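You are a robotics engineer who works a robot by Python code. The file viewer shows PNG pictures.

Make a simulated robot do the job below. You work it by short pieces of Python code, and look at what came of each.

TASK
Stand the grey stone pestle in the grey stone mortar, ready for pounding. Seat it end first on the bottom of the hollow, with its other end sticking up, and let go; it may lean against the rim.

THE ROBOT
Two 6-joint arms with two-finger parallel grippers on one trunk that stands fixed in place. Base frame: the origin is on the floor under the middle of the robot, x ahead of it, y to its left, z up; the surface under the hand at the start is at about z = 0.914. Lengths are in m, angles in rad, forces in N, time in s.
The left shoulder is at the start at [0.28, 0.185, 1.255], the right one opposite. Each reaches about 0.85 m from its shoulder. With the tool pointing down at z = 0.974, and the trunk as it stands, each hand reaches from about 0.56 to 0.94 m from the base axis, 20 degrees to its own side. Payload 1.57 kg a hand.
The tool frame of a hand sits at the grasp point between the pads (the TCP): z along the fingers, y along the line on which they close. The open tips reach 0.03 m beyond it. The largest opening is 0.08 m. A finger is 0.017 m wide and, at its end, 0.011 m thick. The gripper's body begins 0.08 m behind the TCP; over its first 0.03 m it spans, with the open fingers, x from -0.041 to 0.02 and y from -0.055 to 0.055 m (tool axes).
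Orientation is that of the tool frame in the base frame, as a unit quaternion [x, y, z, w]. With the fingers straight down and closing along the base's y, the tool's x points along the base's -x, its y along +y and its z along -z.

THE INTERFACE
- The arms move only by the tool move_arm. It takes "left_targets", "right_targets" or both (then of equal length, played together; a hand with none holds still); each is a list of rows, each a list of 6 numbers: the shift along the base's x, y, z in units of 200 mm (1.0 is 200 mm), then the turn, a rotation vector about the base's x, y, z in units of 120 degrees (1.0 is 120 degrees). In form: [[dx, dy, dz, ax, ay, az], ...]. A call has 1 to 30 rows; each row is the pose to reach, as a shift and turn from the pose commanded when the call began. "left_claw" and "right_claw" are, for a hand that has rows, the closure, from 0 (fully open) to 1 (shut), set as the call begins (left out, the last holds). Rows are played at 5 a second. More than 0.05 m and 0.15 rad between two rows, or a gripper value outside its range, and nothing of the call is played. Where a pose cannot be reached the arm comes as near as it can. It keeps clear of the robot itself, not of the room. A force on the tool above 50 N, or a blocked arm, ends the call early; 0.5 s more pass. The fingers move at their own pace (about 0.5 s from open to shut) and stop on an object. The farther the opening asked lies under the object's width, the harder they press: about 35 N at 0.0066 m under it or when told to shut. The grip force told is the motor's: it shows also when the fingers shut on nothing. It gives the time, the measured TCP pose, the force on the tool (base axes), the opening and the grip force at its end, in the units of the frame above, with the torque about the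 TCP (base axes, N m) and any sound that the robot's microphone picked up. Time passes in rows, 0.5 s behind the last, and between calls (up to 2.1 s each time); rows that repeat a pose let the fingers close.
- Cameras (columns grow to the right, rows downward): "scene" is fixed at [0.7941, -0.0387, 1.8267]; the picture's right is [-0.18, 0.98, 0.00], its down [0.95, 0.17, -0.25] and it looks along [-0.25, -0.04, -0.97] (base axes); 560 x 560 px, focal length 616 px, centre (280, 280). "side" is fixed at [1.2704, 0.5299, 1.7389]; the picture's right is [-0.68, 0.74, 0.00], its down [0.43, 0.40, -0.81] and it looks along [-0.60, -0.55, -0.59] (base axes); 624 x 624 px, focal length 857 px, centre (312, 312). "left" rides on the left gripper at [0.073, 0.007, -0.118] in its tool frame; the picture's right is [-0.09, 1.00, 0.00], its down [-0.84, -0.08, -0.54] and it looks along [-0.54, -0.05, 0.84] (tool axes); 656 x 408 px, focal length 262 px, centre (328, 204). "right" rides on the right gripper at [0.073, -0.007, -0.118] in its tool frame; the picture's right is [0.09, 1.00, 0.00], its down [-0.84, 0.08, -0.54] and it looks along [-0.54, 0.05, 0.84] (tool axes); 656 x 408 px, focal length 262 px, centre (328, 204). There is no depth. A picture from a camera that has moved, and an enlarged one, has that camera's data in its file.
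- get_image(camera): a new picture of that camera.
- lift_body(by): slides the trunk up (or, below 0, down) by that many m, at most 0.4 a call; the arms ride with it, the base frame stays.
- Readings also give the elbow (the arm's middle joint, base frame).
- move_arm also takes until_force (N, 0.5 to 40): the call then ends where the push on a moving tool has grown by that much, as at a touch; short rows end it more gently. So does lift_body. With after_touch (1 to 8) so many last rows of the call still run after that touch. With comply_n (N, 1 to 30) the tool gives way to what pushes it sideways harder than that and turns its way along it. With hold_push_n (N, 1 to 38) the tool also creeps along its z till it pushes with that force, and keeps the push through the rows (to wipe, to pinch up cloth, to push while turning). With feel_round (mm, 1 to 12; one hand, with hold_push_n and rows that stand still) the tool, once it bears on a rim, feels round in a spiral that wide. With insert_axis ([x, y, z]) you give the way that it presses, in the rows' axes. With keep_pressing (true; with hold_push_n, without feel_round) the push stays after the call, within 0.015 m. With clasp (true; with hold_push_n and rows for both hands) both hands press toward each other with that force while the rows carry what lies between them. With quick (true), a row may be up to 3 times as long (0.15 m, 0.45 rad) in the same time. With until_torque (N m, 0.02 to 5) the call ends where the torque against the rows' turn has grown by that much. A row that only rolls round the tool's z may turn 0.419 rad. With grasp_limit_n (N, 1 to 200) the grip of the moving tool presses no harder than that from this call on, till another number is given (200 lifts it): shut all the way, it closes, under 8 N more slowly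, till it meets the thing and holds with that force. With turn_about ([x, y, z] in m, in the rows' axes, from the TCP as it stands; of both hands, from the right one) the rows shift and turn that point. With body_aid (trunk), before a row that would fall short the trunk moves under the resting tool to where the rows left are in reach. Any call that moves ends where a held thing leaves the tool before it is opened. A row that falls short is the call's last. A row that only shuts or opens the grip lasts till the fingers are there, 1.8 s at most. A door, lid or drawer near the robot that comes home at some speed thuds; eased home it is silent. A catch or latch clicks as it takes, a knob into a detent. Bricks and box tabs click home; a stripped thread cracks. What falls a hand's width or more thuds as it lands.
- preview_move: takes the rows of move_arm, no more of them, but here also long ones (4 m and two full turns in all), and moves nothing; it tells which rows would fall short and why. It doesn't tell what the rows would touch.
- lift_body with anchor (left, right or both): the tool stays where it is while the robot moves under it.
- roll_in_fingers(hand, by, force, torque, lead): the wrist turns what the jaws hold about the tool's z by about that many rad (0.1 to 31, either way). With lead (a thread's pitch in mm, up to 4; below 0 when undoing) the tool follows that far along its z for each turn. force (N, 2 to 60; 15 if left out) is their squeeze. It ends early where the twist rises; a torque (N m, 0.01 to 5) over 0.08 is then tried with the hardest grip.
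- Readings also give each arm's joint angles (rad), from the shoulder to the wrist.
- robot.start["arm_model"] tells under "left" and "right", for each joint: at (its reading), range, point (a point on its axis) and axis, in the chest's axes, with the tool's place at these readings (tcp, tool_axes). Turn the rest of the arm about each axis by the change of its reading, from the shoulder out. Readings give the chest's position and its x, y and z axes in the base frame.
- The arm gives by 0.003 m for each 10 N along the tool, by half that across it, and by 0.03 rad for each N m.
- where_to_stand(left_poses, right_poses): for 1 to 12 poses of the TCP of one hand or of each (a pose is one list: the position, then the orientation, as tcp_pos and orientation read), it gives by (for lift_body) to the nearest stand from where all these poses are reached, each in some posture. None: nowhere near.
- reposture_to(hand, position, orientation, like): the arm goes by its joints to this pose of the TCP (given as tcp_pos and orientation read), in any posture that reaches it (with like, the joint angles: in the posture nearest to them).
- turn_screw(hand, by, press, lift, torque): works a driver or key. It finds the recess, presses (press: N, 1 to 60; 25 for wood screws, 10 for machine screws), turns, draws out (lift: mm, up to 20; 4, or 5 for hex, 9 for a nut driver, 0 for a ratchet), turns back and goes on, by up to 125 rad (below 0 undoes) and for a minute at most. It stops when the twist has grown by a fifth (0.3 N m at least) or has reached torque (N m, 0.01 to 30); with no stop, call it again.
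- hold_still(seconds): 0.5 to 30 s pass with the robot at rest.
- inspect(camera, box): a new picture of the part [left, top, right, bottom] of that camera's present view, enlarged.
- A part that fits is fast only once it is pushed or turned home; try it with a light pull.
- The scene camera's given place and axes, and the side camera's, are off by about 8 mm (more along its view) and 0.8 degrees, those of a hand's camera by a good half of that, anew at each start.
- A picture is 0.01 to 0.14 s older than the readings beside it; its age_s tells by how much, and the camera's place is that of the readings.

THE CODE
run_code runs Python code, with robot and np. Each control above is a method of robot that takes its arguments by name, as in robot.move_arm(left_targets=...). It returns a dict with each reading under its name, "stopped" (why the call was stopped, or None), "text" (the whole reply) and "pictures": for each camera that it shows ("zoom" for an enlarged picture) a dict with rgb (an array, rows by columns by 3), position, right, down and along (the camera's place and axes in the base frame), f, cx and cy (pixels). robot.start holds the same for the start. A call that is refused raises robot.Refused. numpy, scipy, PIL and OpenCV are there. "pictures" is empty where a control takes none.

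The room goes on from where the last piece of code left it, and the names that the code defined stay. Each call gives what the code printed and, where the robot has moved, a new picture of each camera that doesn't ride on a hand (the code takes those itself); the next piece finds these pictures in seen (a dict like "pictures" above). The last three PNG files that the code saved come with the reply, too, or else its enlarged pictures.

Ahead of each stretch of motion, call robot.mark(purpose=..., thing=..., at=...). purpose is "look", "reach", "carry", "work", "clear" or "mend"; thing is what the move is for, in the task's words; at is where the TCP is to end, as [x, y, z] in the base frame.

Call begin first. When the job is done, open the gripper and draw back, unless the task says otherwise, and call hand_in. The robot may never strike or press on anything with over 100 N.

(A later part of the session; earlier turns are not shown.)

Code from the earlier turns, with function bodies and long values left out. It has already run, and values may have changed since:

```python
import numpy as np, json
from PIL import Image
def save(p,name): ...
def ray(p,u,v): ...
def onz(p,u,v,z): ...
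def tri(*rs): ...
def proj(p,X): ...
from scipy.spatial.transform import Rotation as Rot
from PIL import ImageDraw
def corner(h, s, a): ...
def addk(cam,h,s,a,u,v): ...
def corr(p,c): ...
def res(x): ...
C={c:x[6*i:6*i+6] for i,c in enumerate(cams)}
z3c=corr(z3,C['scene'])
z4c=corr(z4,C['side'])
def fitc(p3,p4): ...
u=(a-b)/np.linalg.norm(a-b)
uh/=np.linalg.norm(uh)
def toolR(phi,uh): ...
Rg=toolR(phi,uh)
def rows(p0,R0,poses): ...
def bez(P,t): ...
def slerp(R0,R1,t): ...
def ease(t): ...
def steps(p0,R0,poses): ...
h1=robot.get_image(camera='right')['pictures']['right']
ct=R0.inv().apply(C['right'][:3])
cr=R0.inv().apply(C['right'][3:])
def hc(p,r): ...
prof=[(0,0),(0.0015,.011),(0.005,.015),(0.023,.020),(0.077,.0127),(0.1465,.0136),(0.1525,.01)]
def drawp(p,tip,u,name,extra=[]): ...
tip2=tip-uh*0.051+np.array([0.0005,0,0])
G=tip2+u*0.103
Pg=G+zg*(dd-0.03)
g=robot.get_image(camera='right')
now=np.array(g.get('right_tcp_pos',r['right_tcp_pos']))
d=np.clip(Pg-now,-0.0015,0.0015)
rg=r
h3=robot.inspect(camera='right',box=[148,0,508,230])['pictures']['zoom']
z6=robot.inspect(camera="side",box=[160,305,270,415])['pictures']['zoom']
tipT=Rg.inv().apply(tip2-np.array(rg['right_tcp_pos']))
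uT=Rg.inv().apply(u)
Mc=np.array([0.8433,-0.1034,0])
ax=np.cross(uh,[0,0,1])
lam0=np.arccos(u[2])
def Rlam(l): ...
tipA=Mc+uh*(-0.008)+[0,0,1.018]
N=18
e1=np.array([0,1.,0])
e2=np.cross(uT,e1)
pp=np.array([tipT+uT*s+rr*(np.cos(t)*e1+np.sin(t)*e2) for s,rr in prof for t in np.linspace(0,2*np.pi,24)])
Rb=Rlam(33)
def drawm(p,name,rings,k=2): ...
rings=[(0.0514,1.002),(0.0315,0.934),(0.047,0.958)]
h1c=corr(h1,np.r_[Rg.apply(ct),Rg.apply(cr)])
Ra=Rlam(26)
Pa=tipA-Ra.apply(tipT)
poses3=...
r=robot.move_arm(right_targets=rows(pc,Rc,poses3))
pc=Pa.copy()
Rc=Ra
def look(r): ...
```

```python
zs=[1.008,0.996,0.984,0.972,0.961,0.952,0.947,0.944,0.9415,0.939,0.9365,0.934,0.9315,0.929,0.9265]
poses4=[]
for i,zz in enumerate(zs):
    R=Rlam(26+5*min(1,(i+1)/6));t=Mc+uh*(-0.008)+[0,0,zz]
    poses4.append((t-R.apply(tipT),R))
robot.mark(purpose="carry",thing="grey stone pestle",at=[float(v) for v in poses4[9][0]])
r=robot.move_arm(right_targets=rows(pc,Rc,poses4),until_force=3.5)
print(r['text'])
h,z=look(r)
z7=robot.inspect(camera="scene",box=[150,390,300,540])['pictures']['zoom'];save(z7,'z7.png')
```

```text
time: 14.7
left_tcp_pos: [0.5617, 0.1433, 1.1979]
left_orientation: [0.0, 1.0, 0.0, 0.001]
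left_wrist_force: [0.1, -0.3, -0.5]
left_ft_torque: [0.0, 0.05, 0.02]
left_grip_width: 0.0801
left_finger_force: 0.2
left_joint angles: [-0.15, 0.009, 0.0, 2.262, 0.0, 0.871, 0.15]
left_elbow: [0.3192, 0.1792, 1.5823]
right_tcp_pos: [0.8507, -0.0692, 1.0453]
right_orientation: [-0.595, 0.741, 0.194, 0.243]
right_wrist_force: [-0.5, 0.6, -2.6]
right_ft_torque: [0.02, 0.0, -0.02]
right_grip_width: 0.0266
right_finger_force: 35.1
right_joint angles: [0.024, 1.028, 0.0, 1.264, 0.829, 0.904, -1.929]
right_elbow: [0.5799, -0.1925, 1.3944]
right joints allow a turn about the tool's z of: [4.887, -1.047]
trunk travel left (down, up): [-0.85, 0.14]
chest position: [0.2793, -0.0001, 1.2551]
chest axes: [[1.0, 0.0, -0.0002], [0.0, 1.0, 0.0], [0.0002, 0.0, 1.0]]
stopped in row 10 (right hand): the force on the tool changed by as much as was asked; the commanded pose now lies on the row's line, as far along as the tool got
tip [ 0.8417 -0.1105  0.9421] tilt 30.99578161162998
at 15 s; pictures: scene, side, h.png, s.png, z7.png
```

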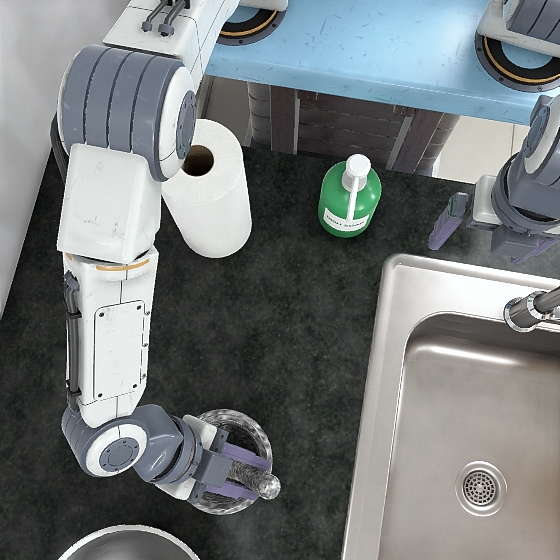

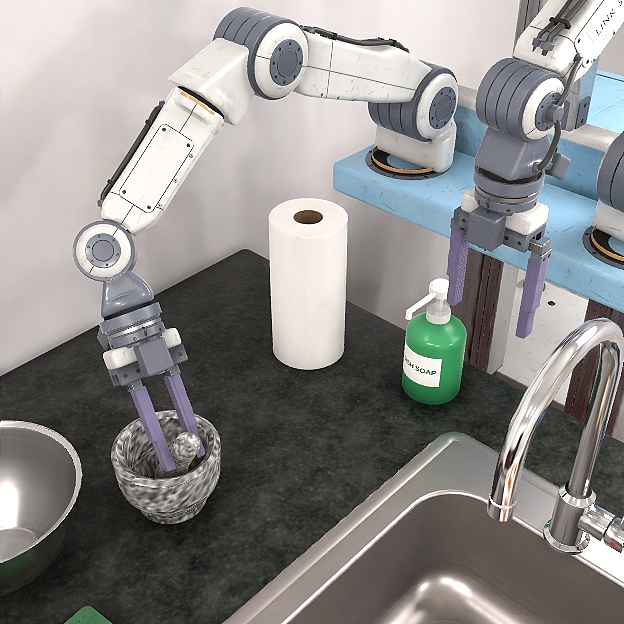

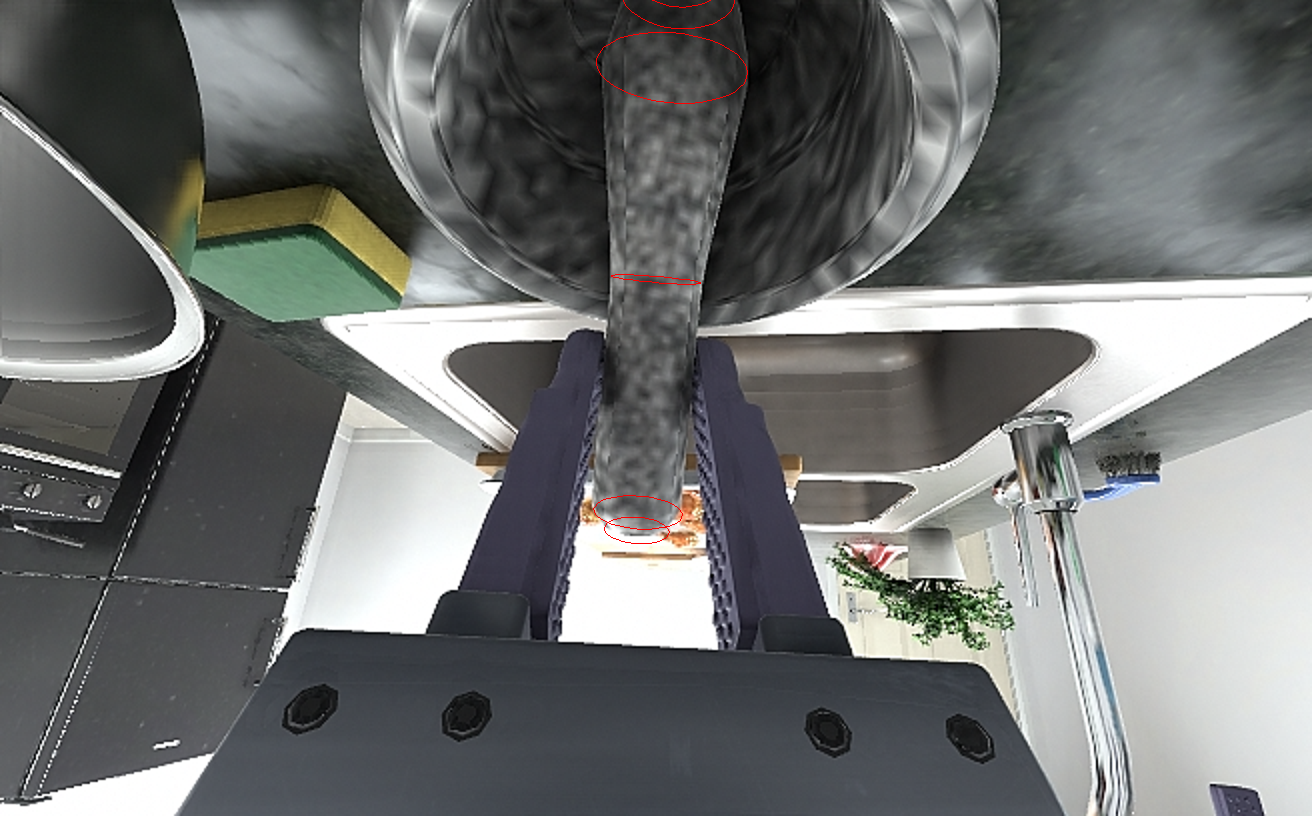

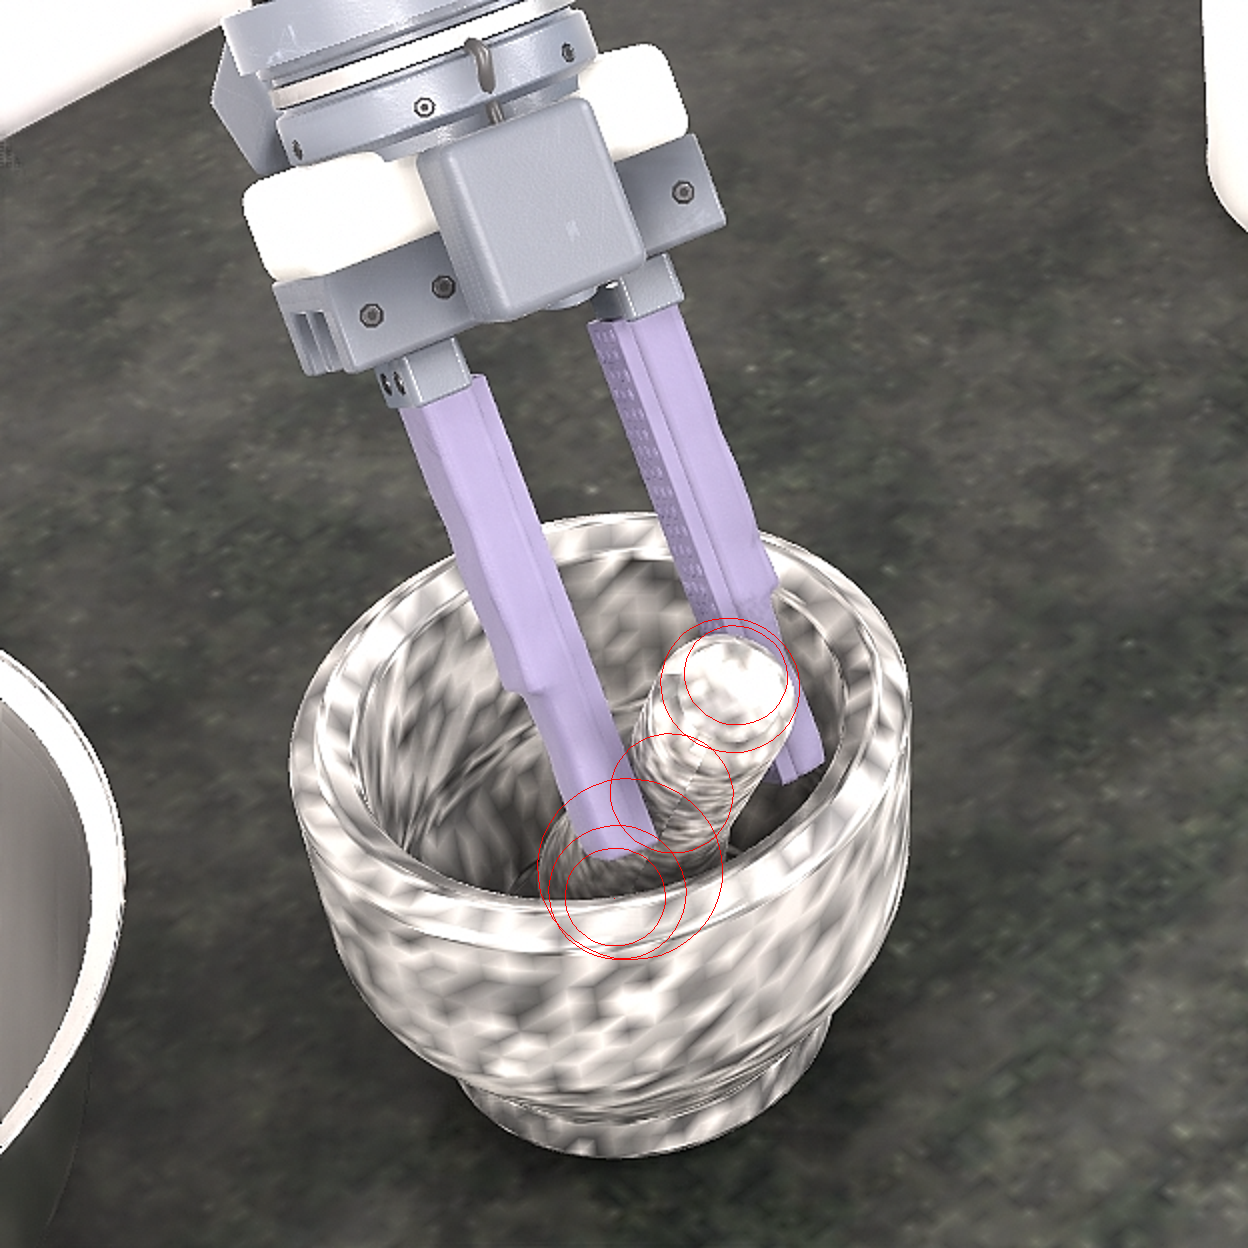

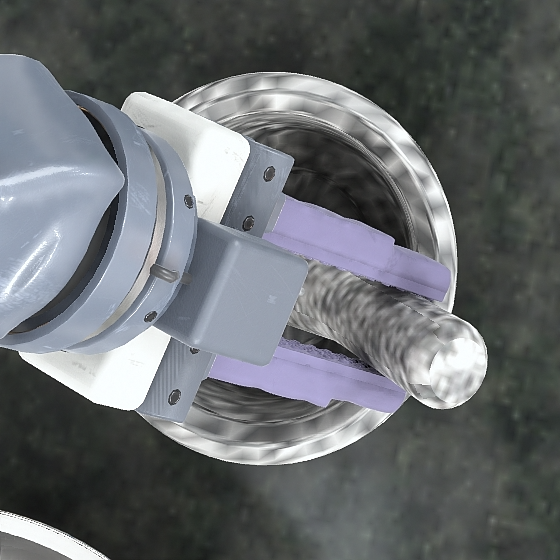

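```python
pc=np.array(r['right_tcp_pos']);Rc=Rlam(31)
piv=pc+Rc.apply(tipT)+uh*0.010+[0,0,-0.0045]
poses5=[]
for k in (1,2,3,4):
    dR=Rot.from_rotvec(-ax*np.radians(1.0*k))
    poses5.append((piv+dR.apply(pc-piv)+[0,0,-0.0009*min(1,k/2)],dR*Rc))
robot.mark(purpose="carry",thing="grey stone pestle",at=[float(v) for v in poses5[-1][0]])
r=robot.move_arm(right_targets=rows(pc,Rc,poses5),until_force=7)
print(r['text'])
h,z=look(r)
zz_=robot.inspect(camera="left",box=[140,220,280,330])['pictures']['zoom'];save(zz_,'zl2.png')
```

```text
time: 15.8
left_tcp_pos: [0.5617, 0.143, 1.1981]
left_orientation: [0.001, 1.0, 0.0, 0.001]
left_wrist_force: [0.3, 0.2, 0.7]
left_ft_torque: [0.0, 0.03, 0.0]
left_grip_width: 0.0801
left_finger_force: 0.0
left_joint angles: [-0.15, 0.009, 0.0, 2.262, 0.0, 0.871, 0.15]
left_elbow: [0.3192, 0.1792, 1.5823]
right_tcp_pos: [0.8522, -0.0649, 1.0449]
right_orientation: [-0.602, 0.749, 0.172, 0.216]
right_wrist_force: [-0.4, -3.7, 0.1]
right_ft_torque: [-0.09, 0.03, -0.01]
right_grip_width: 0.0266
right_finger_force: 35.0
right_joint angles: [-0.009, 1.025, 0.0, 1.243, 0.737, 0.881, -1.829]
right_elbow: [0.5804, -0.1813, 1.3964]
right joints allow a turn about the tool's z of: [4.712, -1.047]
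trunk travel left (down, up): [-0.85, 0.14]
chest position: [0.2792, -0.0003, 1.2553]
chest axes: [[1.0, -0.0003, -0.0001], [0.0003, 1.0, 0.0001], [0.0001, -0.0001, 1.0]]
tip [ 0.8417 -0.1134  0.9451] tilt 35.1690952295269
at 16 s; pictures: scene, side, h.png, s.png, zl2.png
```

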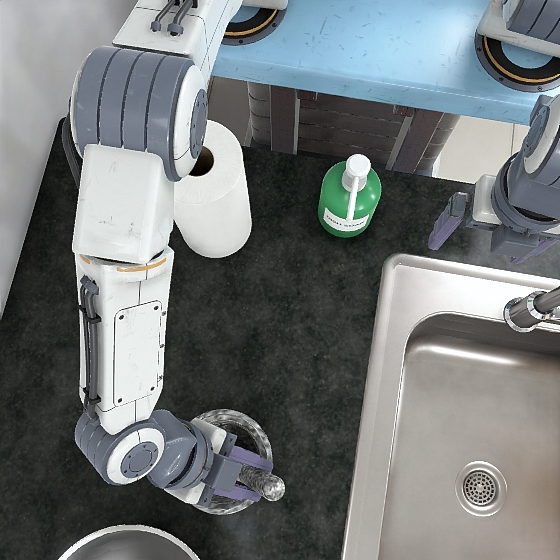

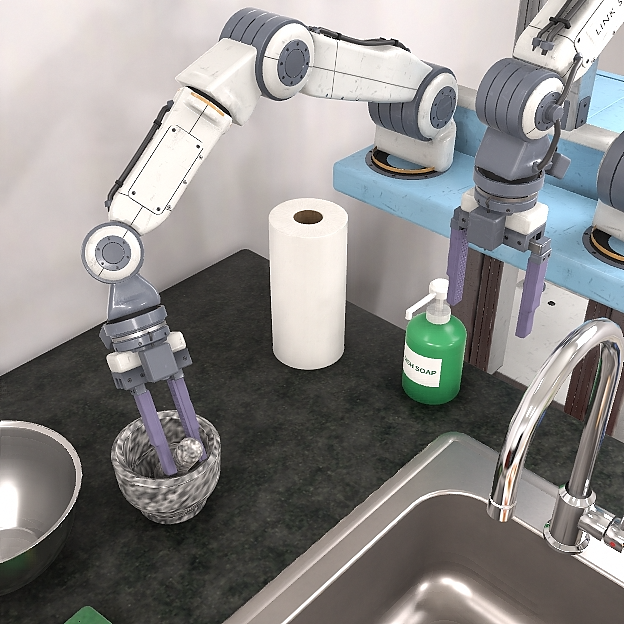

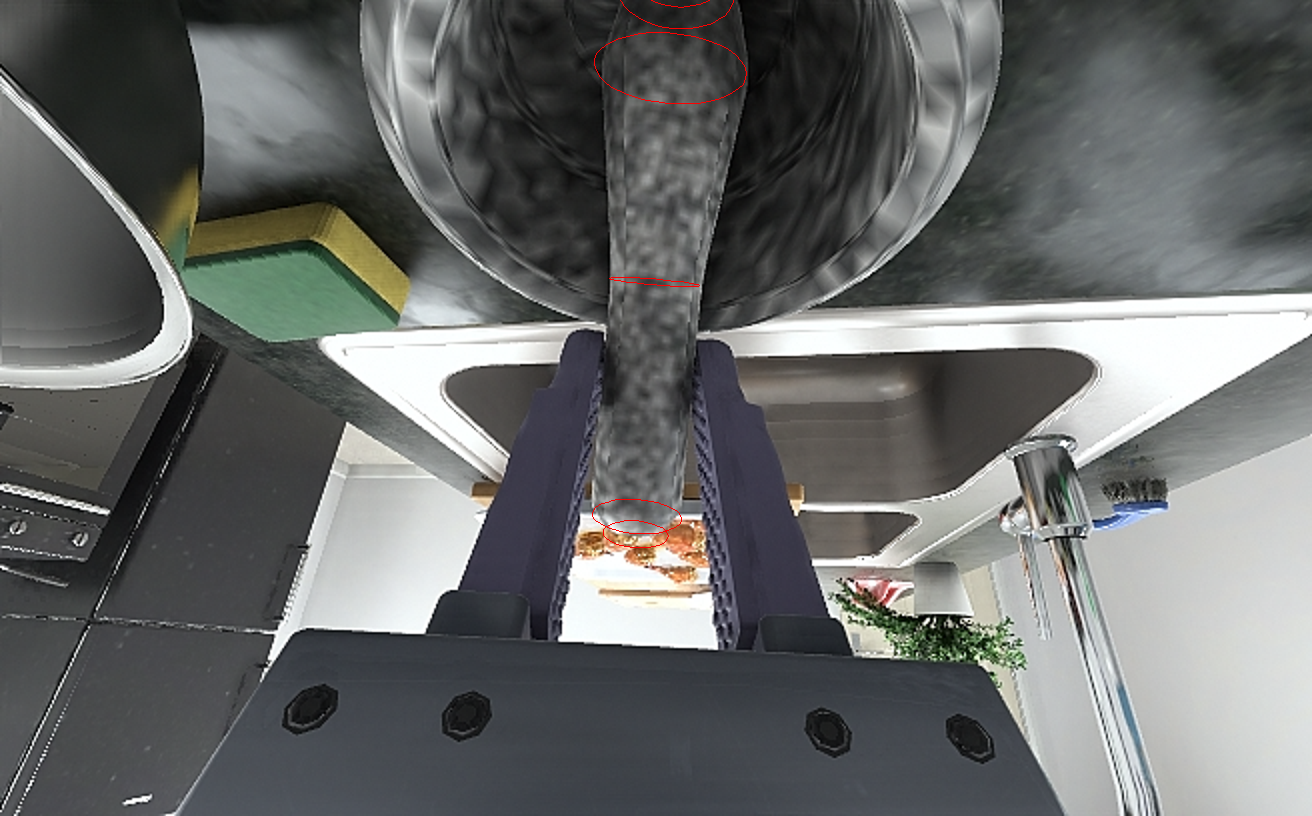

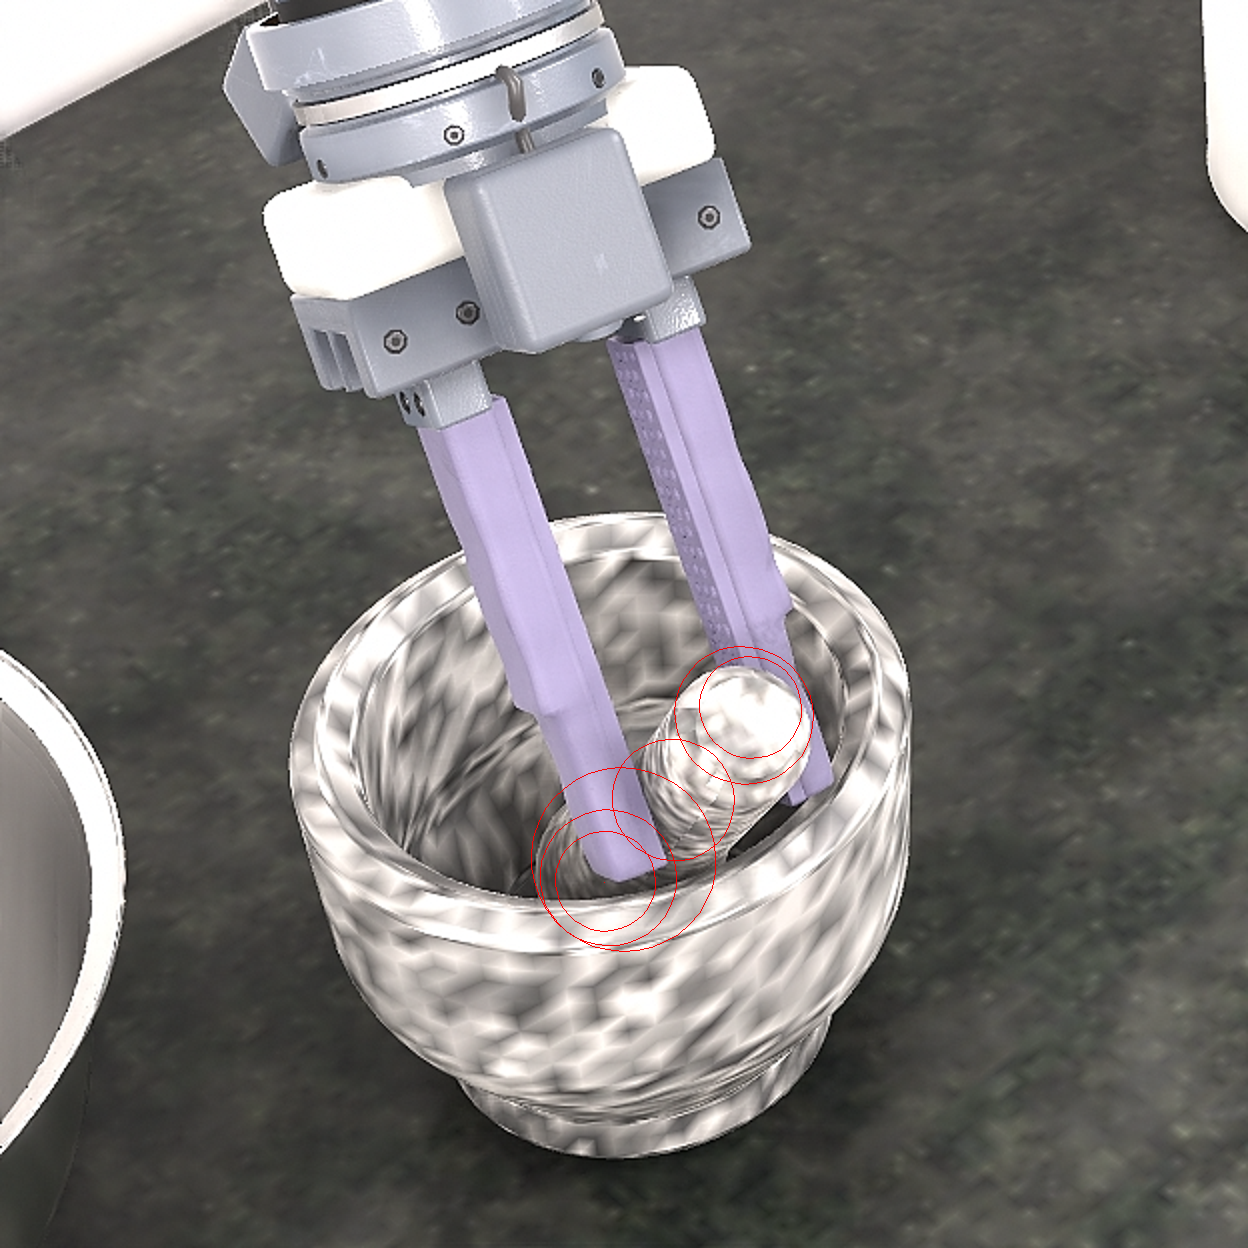

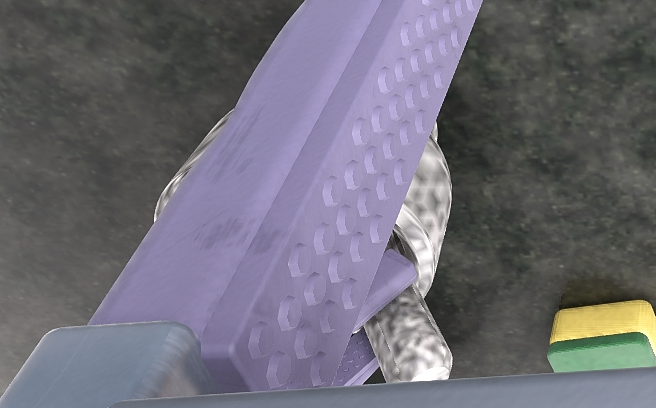

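```python
pc=np.array(r['right_tcp_pos']);Rc=Rlam(35);uu=Rc.apply(uT);nn=np.cross(ax,uu);print(nn)
poses6=[(pc-uu*0.0015*k+nn*0.0006*min(1,k/2),Rc) for k in range(1,8)]
robot.mark(purpose="carry",thing="grey stone pestle",at=[float(v) for v in poses6[2][0]])
r=robot.move_arm(right_targets=rows(pc,Rc,poses6),until_force=5)
print(r['text'])
h,z=look(r)
```

```text
[-0.176  -0.8     0.5736]
time: 17.3
left_tcp_pos: [0.5616, 0.143, 1.198]
left_orientation: [0.001, 1.0, 0.0, 0.001]
left_wrist_force: [-0.1, -0.3, 0.5]
left_ft_torque: [-0.02, 0.04, 0.03]
left_grip_width: 0.0801
left_finger_force: 0.0
left_joint angles: [-0.15, 0.009, 0.0, 2.262, 0.0, 0.873, 0.15]
left_elbow: [0.3192, 0.1792, 1.5823]
right_tcp_pos: [0.8519, -0.0651, 1.0433]
right_orientation: [-0.602, 0.749, 0.172, 0.216]
right_wrist_force: [0.2, -2.8, 1.2]
right_ft_torque: [-0.1, -0.04, -0.02]
right_grip_width: 0.0266
right_finger_force: 35.2
right_joint angles: [-0.007, 1.026, 0.0, 1.244, 0.738, 0.881, -1.833]
right_elbow: [0.5804, -0.1813, 1.3964]
right joints allow a turn about the tool's z of: [4.712, -1.047]
trunk travel left (down, up): [-0.85, 0.14]
chest position: [0.2792, -0.0002, 1.2551]
chest axes: [[1.0, 0.0, -0.0001], [0.0, 1.0, 0.0001], [0.0001, -0.0001, 1.0]]
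stopped in row 5 (right hand): the force on the tool changed by as much as was asked; the commanded pose now lies on the row's line, as far along as the tool got
tip [ 0.8414 -0.1136  0.9435] tilt 35.1690952295269
at 17 s; pictures: scene, side, h.png, s.png
```

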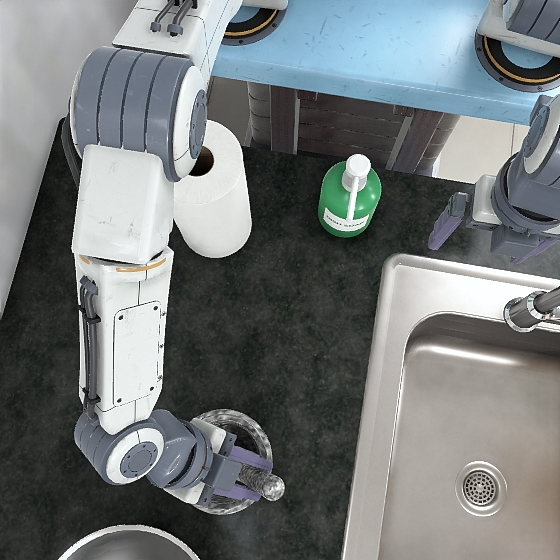

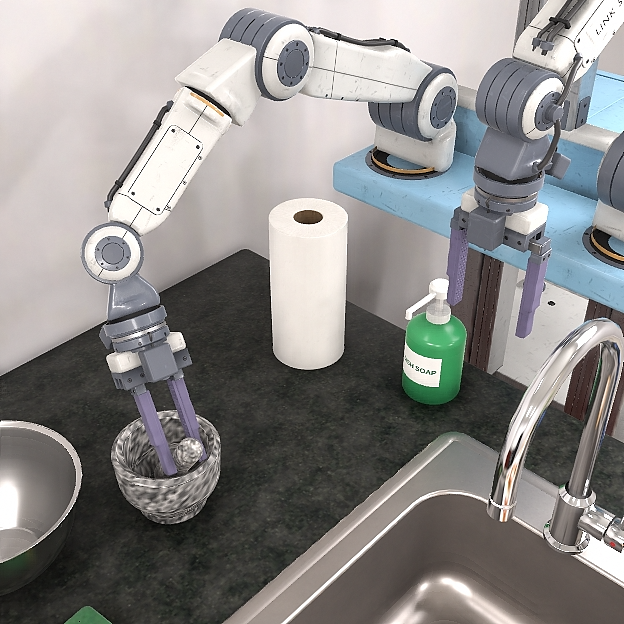

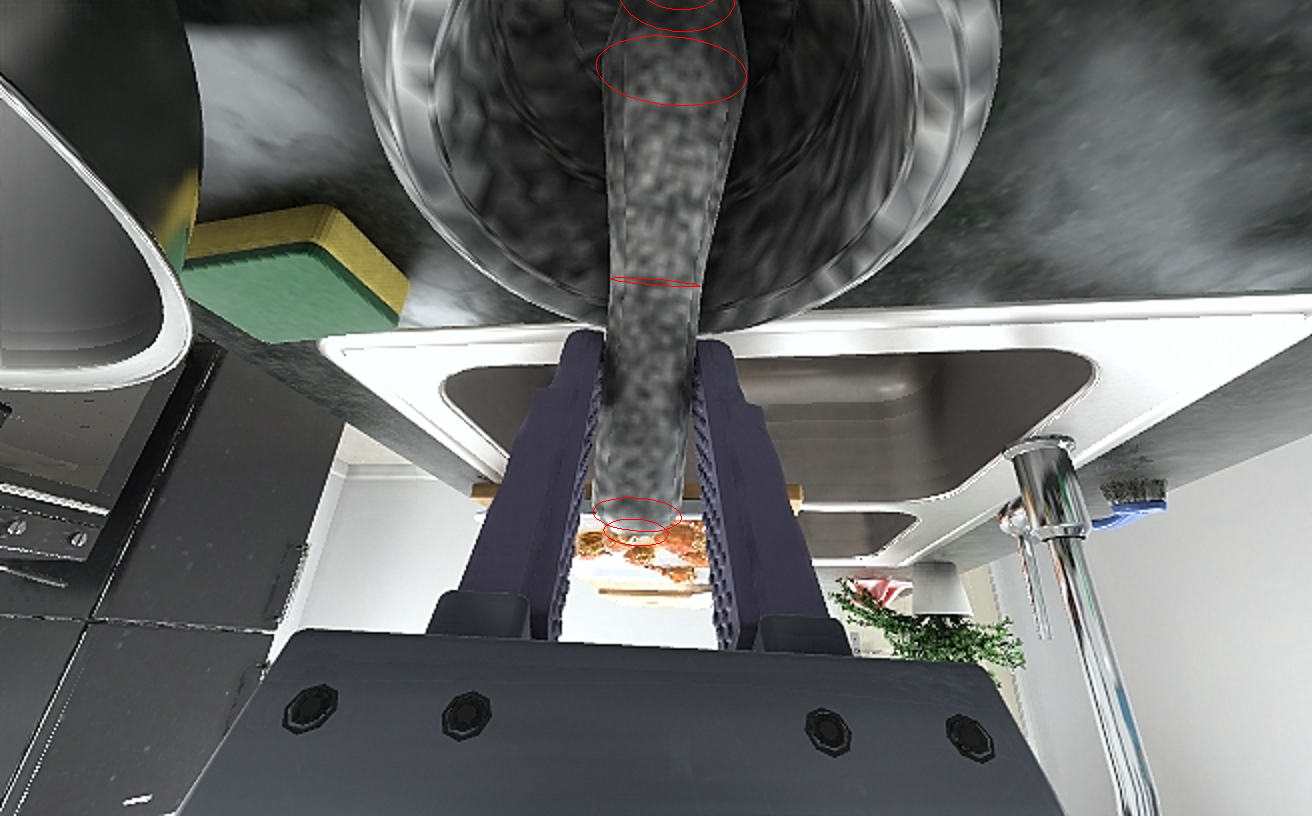

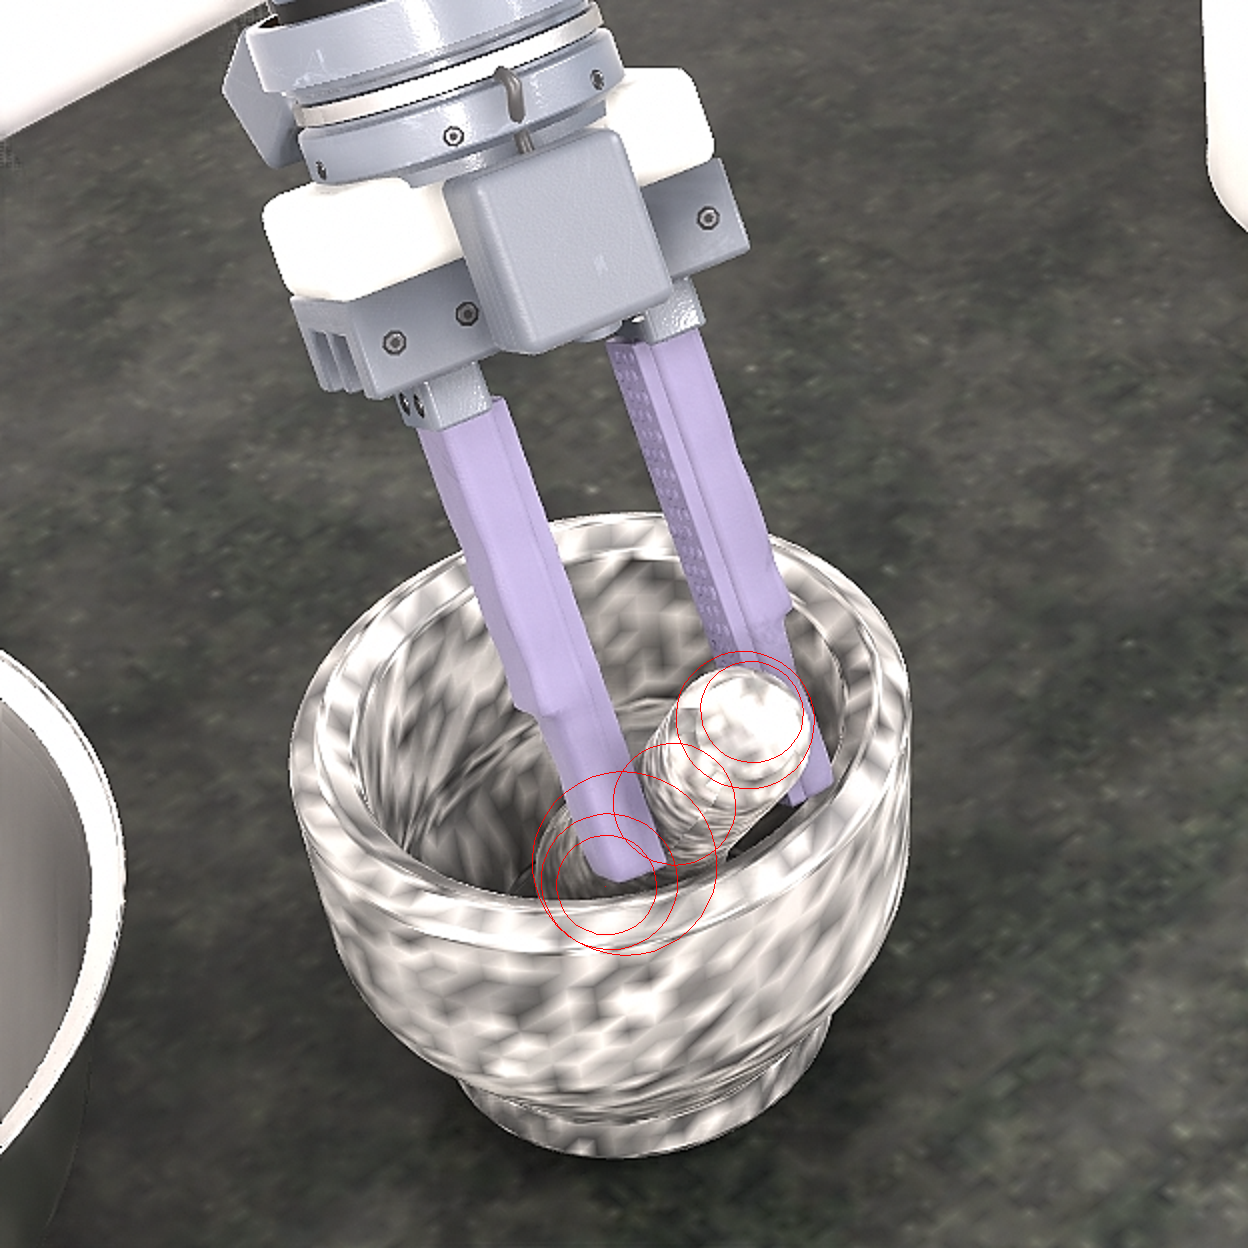

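```python
pc=np.array(r['right_tcp_pos']);zt=Rc.apply([0,0,1])
Pend=pc-zt*0.09+np.array([-0.03,-0.01,0.06])
robot.mark(purpose="clear",thing="grey stone pestle",at=[float(v) for v in Pend])
r=robot.move_arm(right_targets=[[0]*6]*2,right_claw=0.25)
print(r['text'])
h,z=look(r)
```

```text
time: 18.5
left_tcp_pos: [0.5617, 0.1433, 1.1981]
left_orientation: [0.0, 1.0, 0.0, 0.001]
left_wrist_force: [-0.5, -0.4, 0.1]
left_mean force: [-0.03, -0.06, 0.12]
left_ft_torque: [0.01, -0.02, -0.02]
left_grip_width: 0.0801
left_finger_force: 0.0
left_joint angles: [-0.15, 0.009, 0.0, 2.262, 0.0, 0.871, 0.148]
left_elbow: [0.3192, 0.1792, 1.5823]
right_tcp_pos: [0.852, -0.0649, 1.0432]
right_orientation: [-0.602, 0.749, 0.173, 0.216]
right_wrist_force: [0.3, 0.2, -0.3]
right_mean force: [-0.04, -0.22, -0.95]
right_ft_torque: [0.03, 0.02, 0.01]
right_grip_width: 0.0601
right_finger_force: 0.0
right_joint angles: [-0.005, 1.026, 0.0, 1.241, 0.738, 0.885, -1.833]
right_elbow: [0.5789, -0.184, 1.394]
right joints allow a turn about the tool's z of: [4.712, -1.047]
trunk travel left (down, up): [-0.85, 0.14]
chest position: [0.2792, -0.0001, 1.2552]
chest axes: [[1.0, 0.0001, -0.0001], [-0.0001, 1.0, 0.0], [0.0001, 0.0, 1.0]]
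tip [ 0.8414 -0.1133  0.9433] tilt 35.099937219817264
at 19 s; pictures: scene, side, h.png, s.png
```

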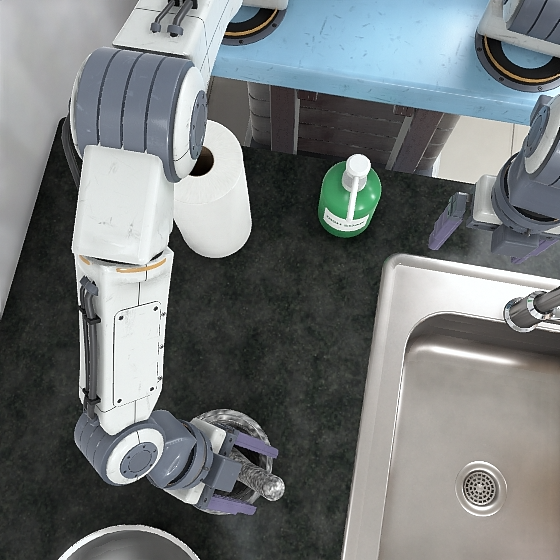

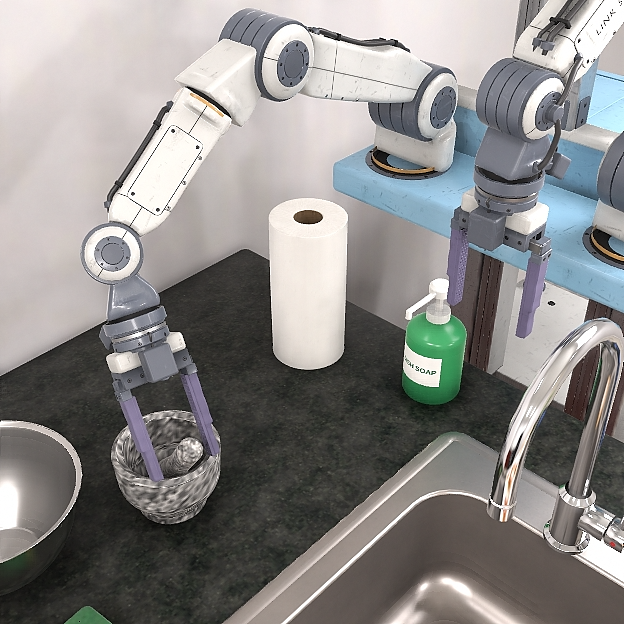

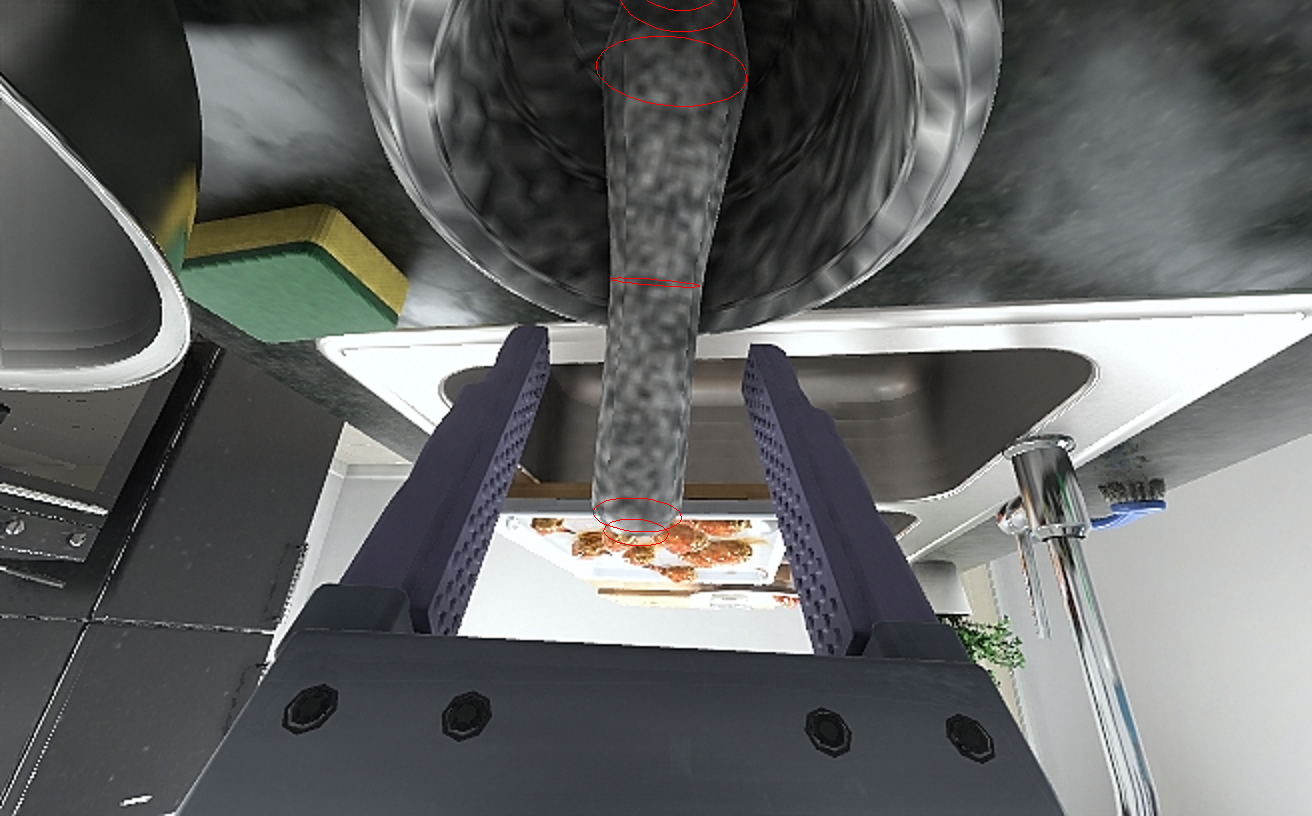

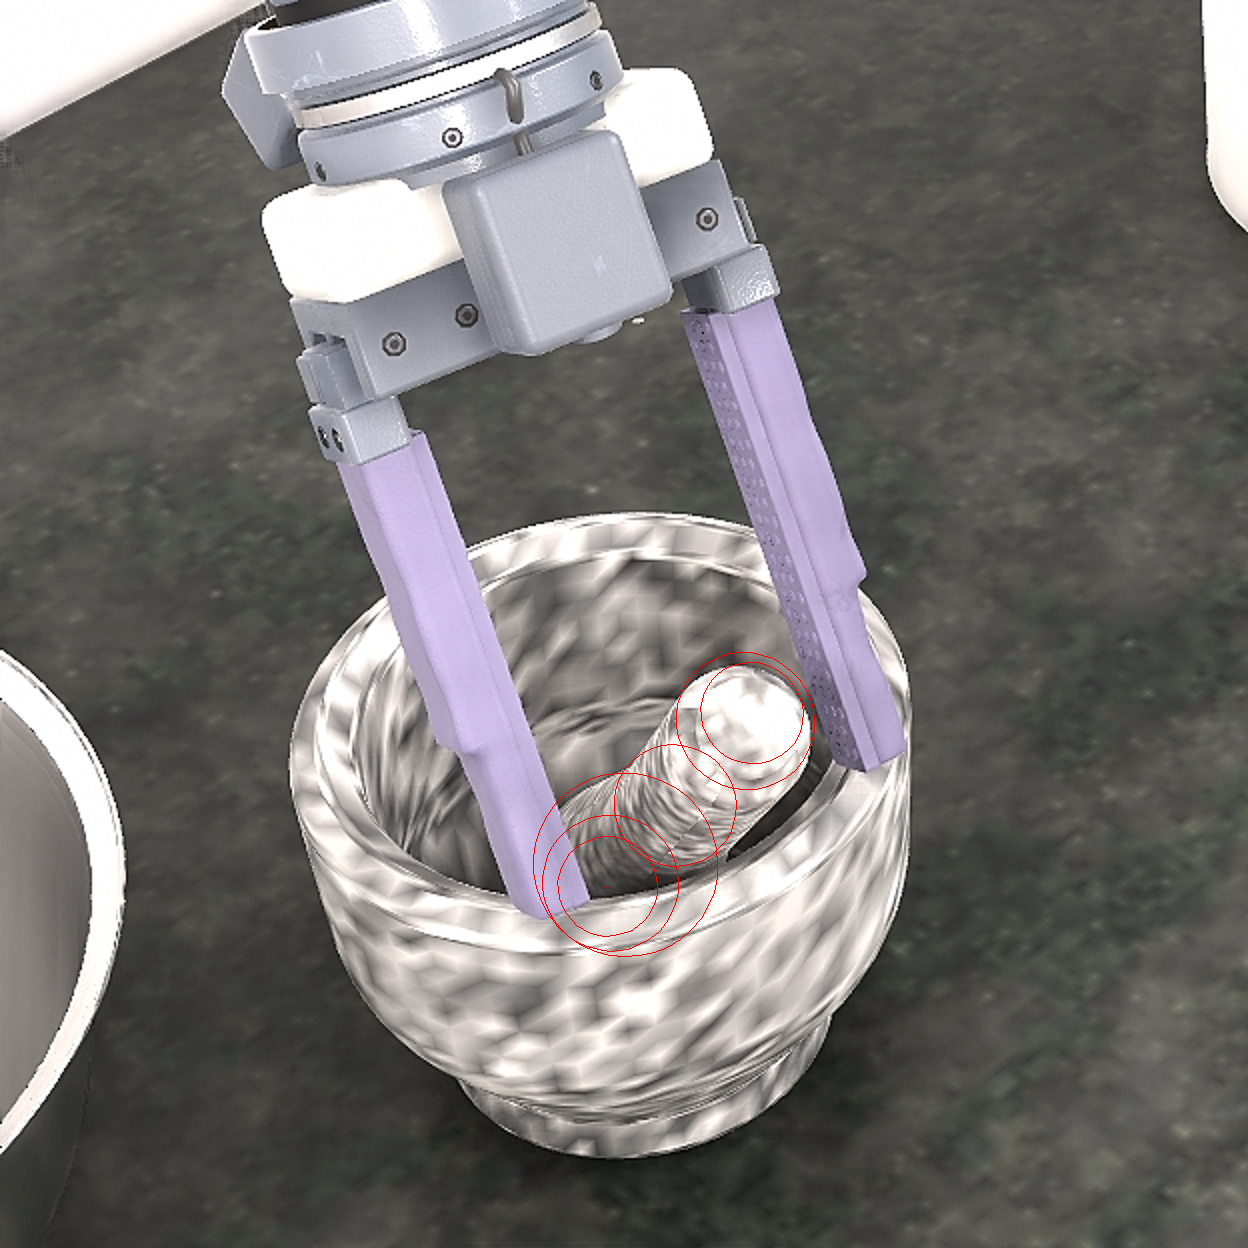

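```python
Pend=pc-zt*0.11+np.array([-0.05,-0.035,0.045])
N=8
poses7=[(bez([pc,pc-zt*0.07,pc-zt*0.13,Pend],ease(i/N)),Rc) for i in range(1,N+1)]
print(steps(pc,Rc,poses7),Pend)
robot.mark(purpose="clear",thing="grey stone pestle",at=[float(v) for v in Pend])
r=robot.move_arm(right_targets=rows(pc,Rc,poses7),right_claw=0.0)
print(r['text'])
save(robot.inspect(camera="scene",box=[155,390,305,540])['pictures']['zoom'],'f1.png')
save(robot.inspect(camera="side",box=[92,392,242,542])['pictures']['zoom'],'f2.png')
```

```text
(np.float64(0.02970360732745505), 0.0) [ 0.7893 -0.1574  1.1813]
time: 20.6
left_tcp_pos: [0.5617, 0.1433, 1.1981]
left_orientation: [0.0, 1.0, 0.0, 0.001]
left_wrist_force: [-0.8, -1.1, 0.9]
left_ft_torque: [-0.01, -0.01, 0.03]
left_grip_width: 0.0801
left_finger_force: 0.0
left_joint angles: [-0.15, 0.009, 0.0, 2.262, 0.0, 0.873, 0.148]
left_elbow: [0.3192, 0.1792, 1.5823]
right_tcp_pos: [0.7882, -0.1551, 1.1808]
right_orientation: [-0.602, 0.749, 0.173, 0.217]
right_wrist_force: [0.6, 0.0, 0.6]
right_ft_torque: [-0.01, 0.0, 0.04]
right_grip_width: 0.0801
right_finger_force: 0.1
right_joint angles: [0.18, 0.642, 0.0, 1.492, 0.649, 1.08, -1.869]
right_elbow: [0.5019, -0.2249, 1.4981]
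right joints allow a turn about the tool's z of: [4.887, -1.047]
trunk travel left (down, up): [-0.85, 0.14]
chest position: [0.2792, -0.0001, 1.2552]
chest axes: [[1.0, 0.0, -0.0001], [0.0, 1.0, 0.0], [0.0001, 0.0, 1.0]]
at 21 s; pictures: scene, side, f1.png, f2.png
```

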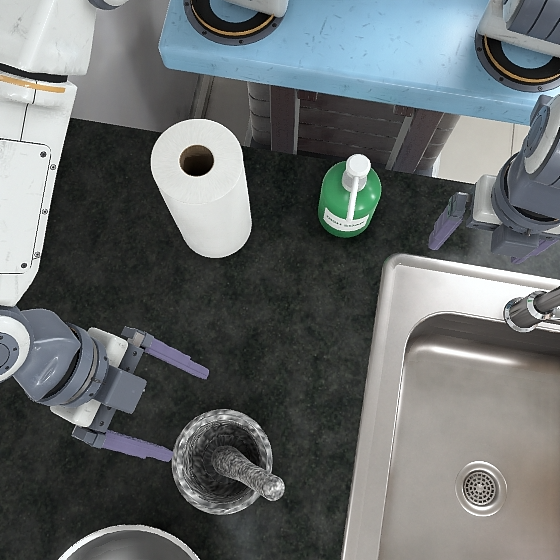

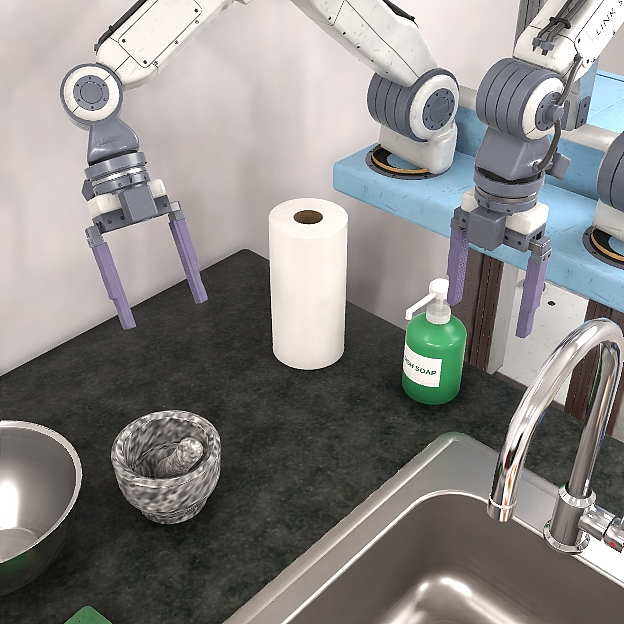

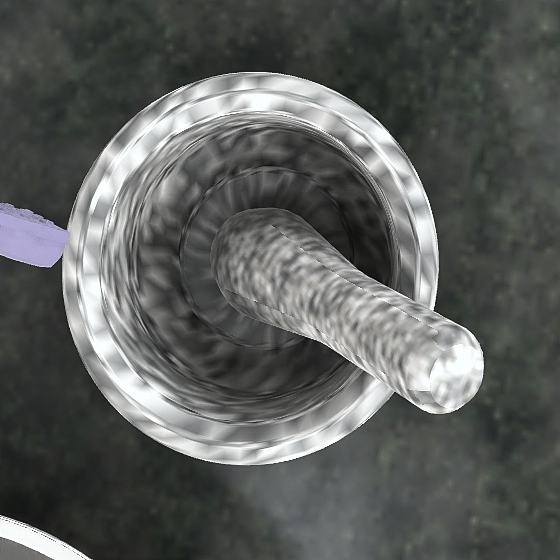

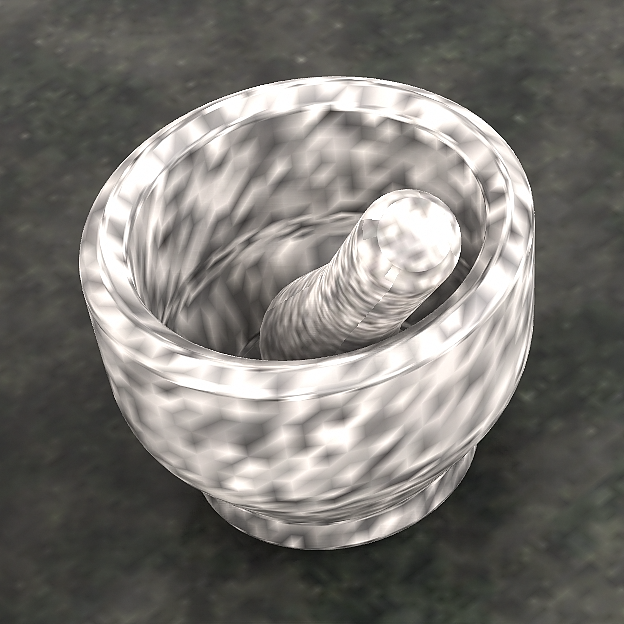

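Request:
hand_in()

```text
Handed in.
```

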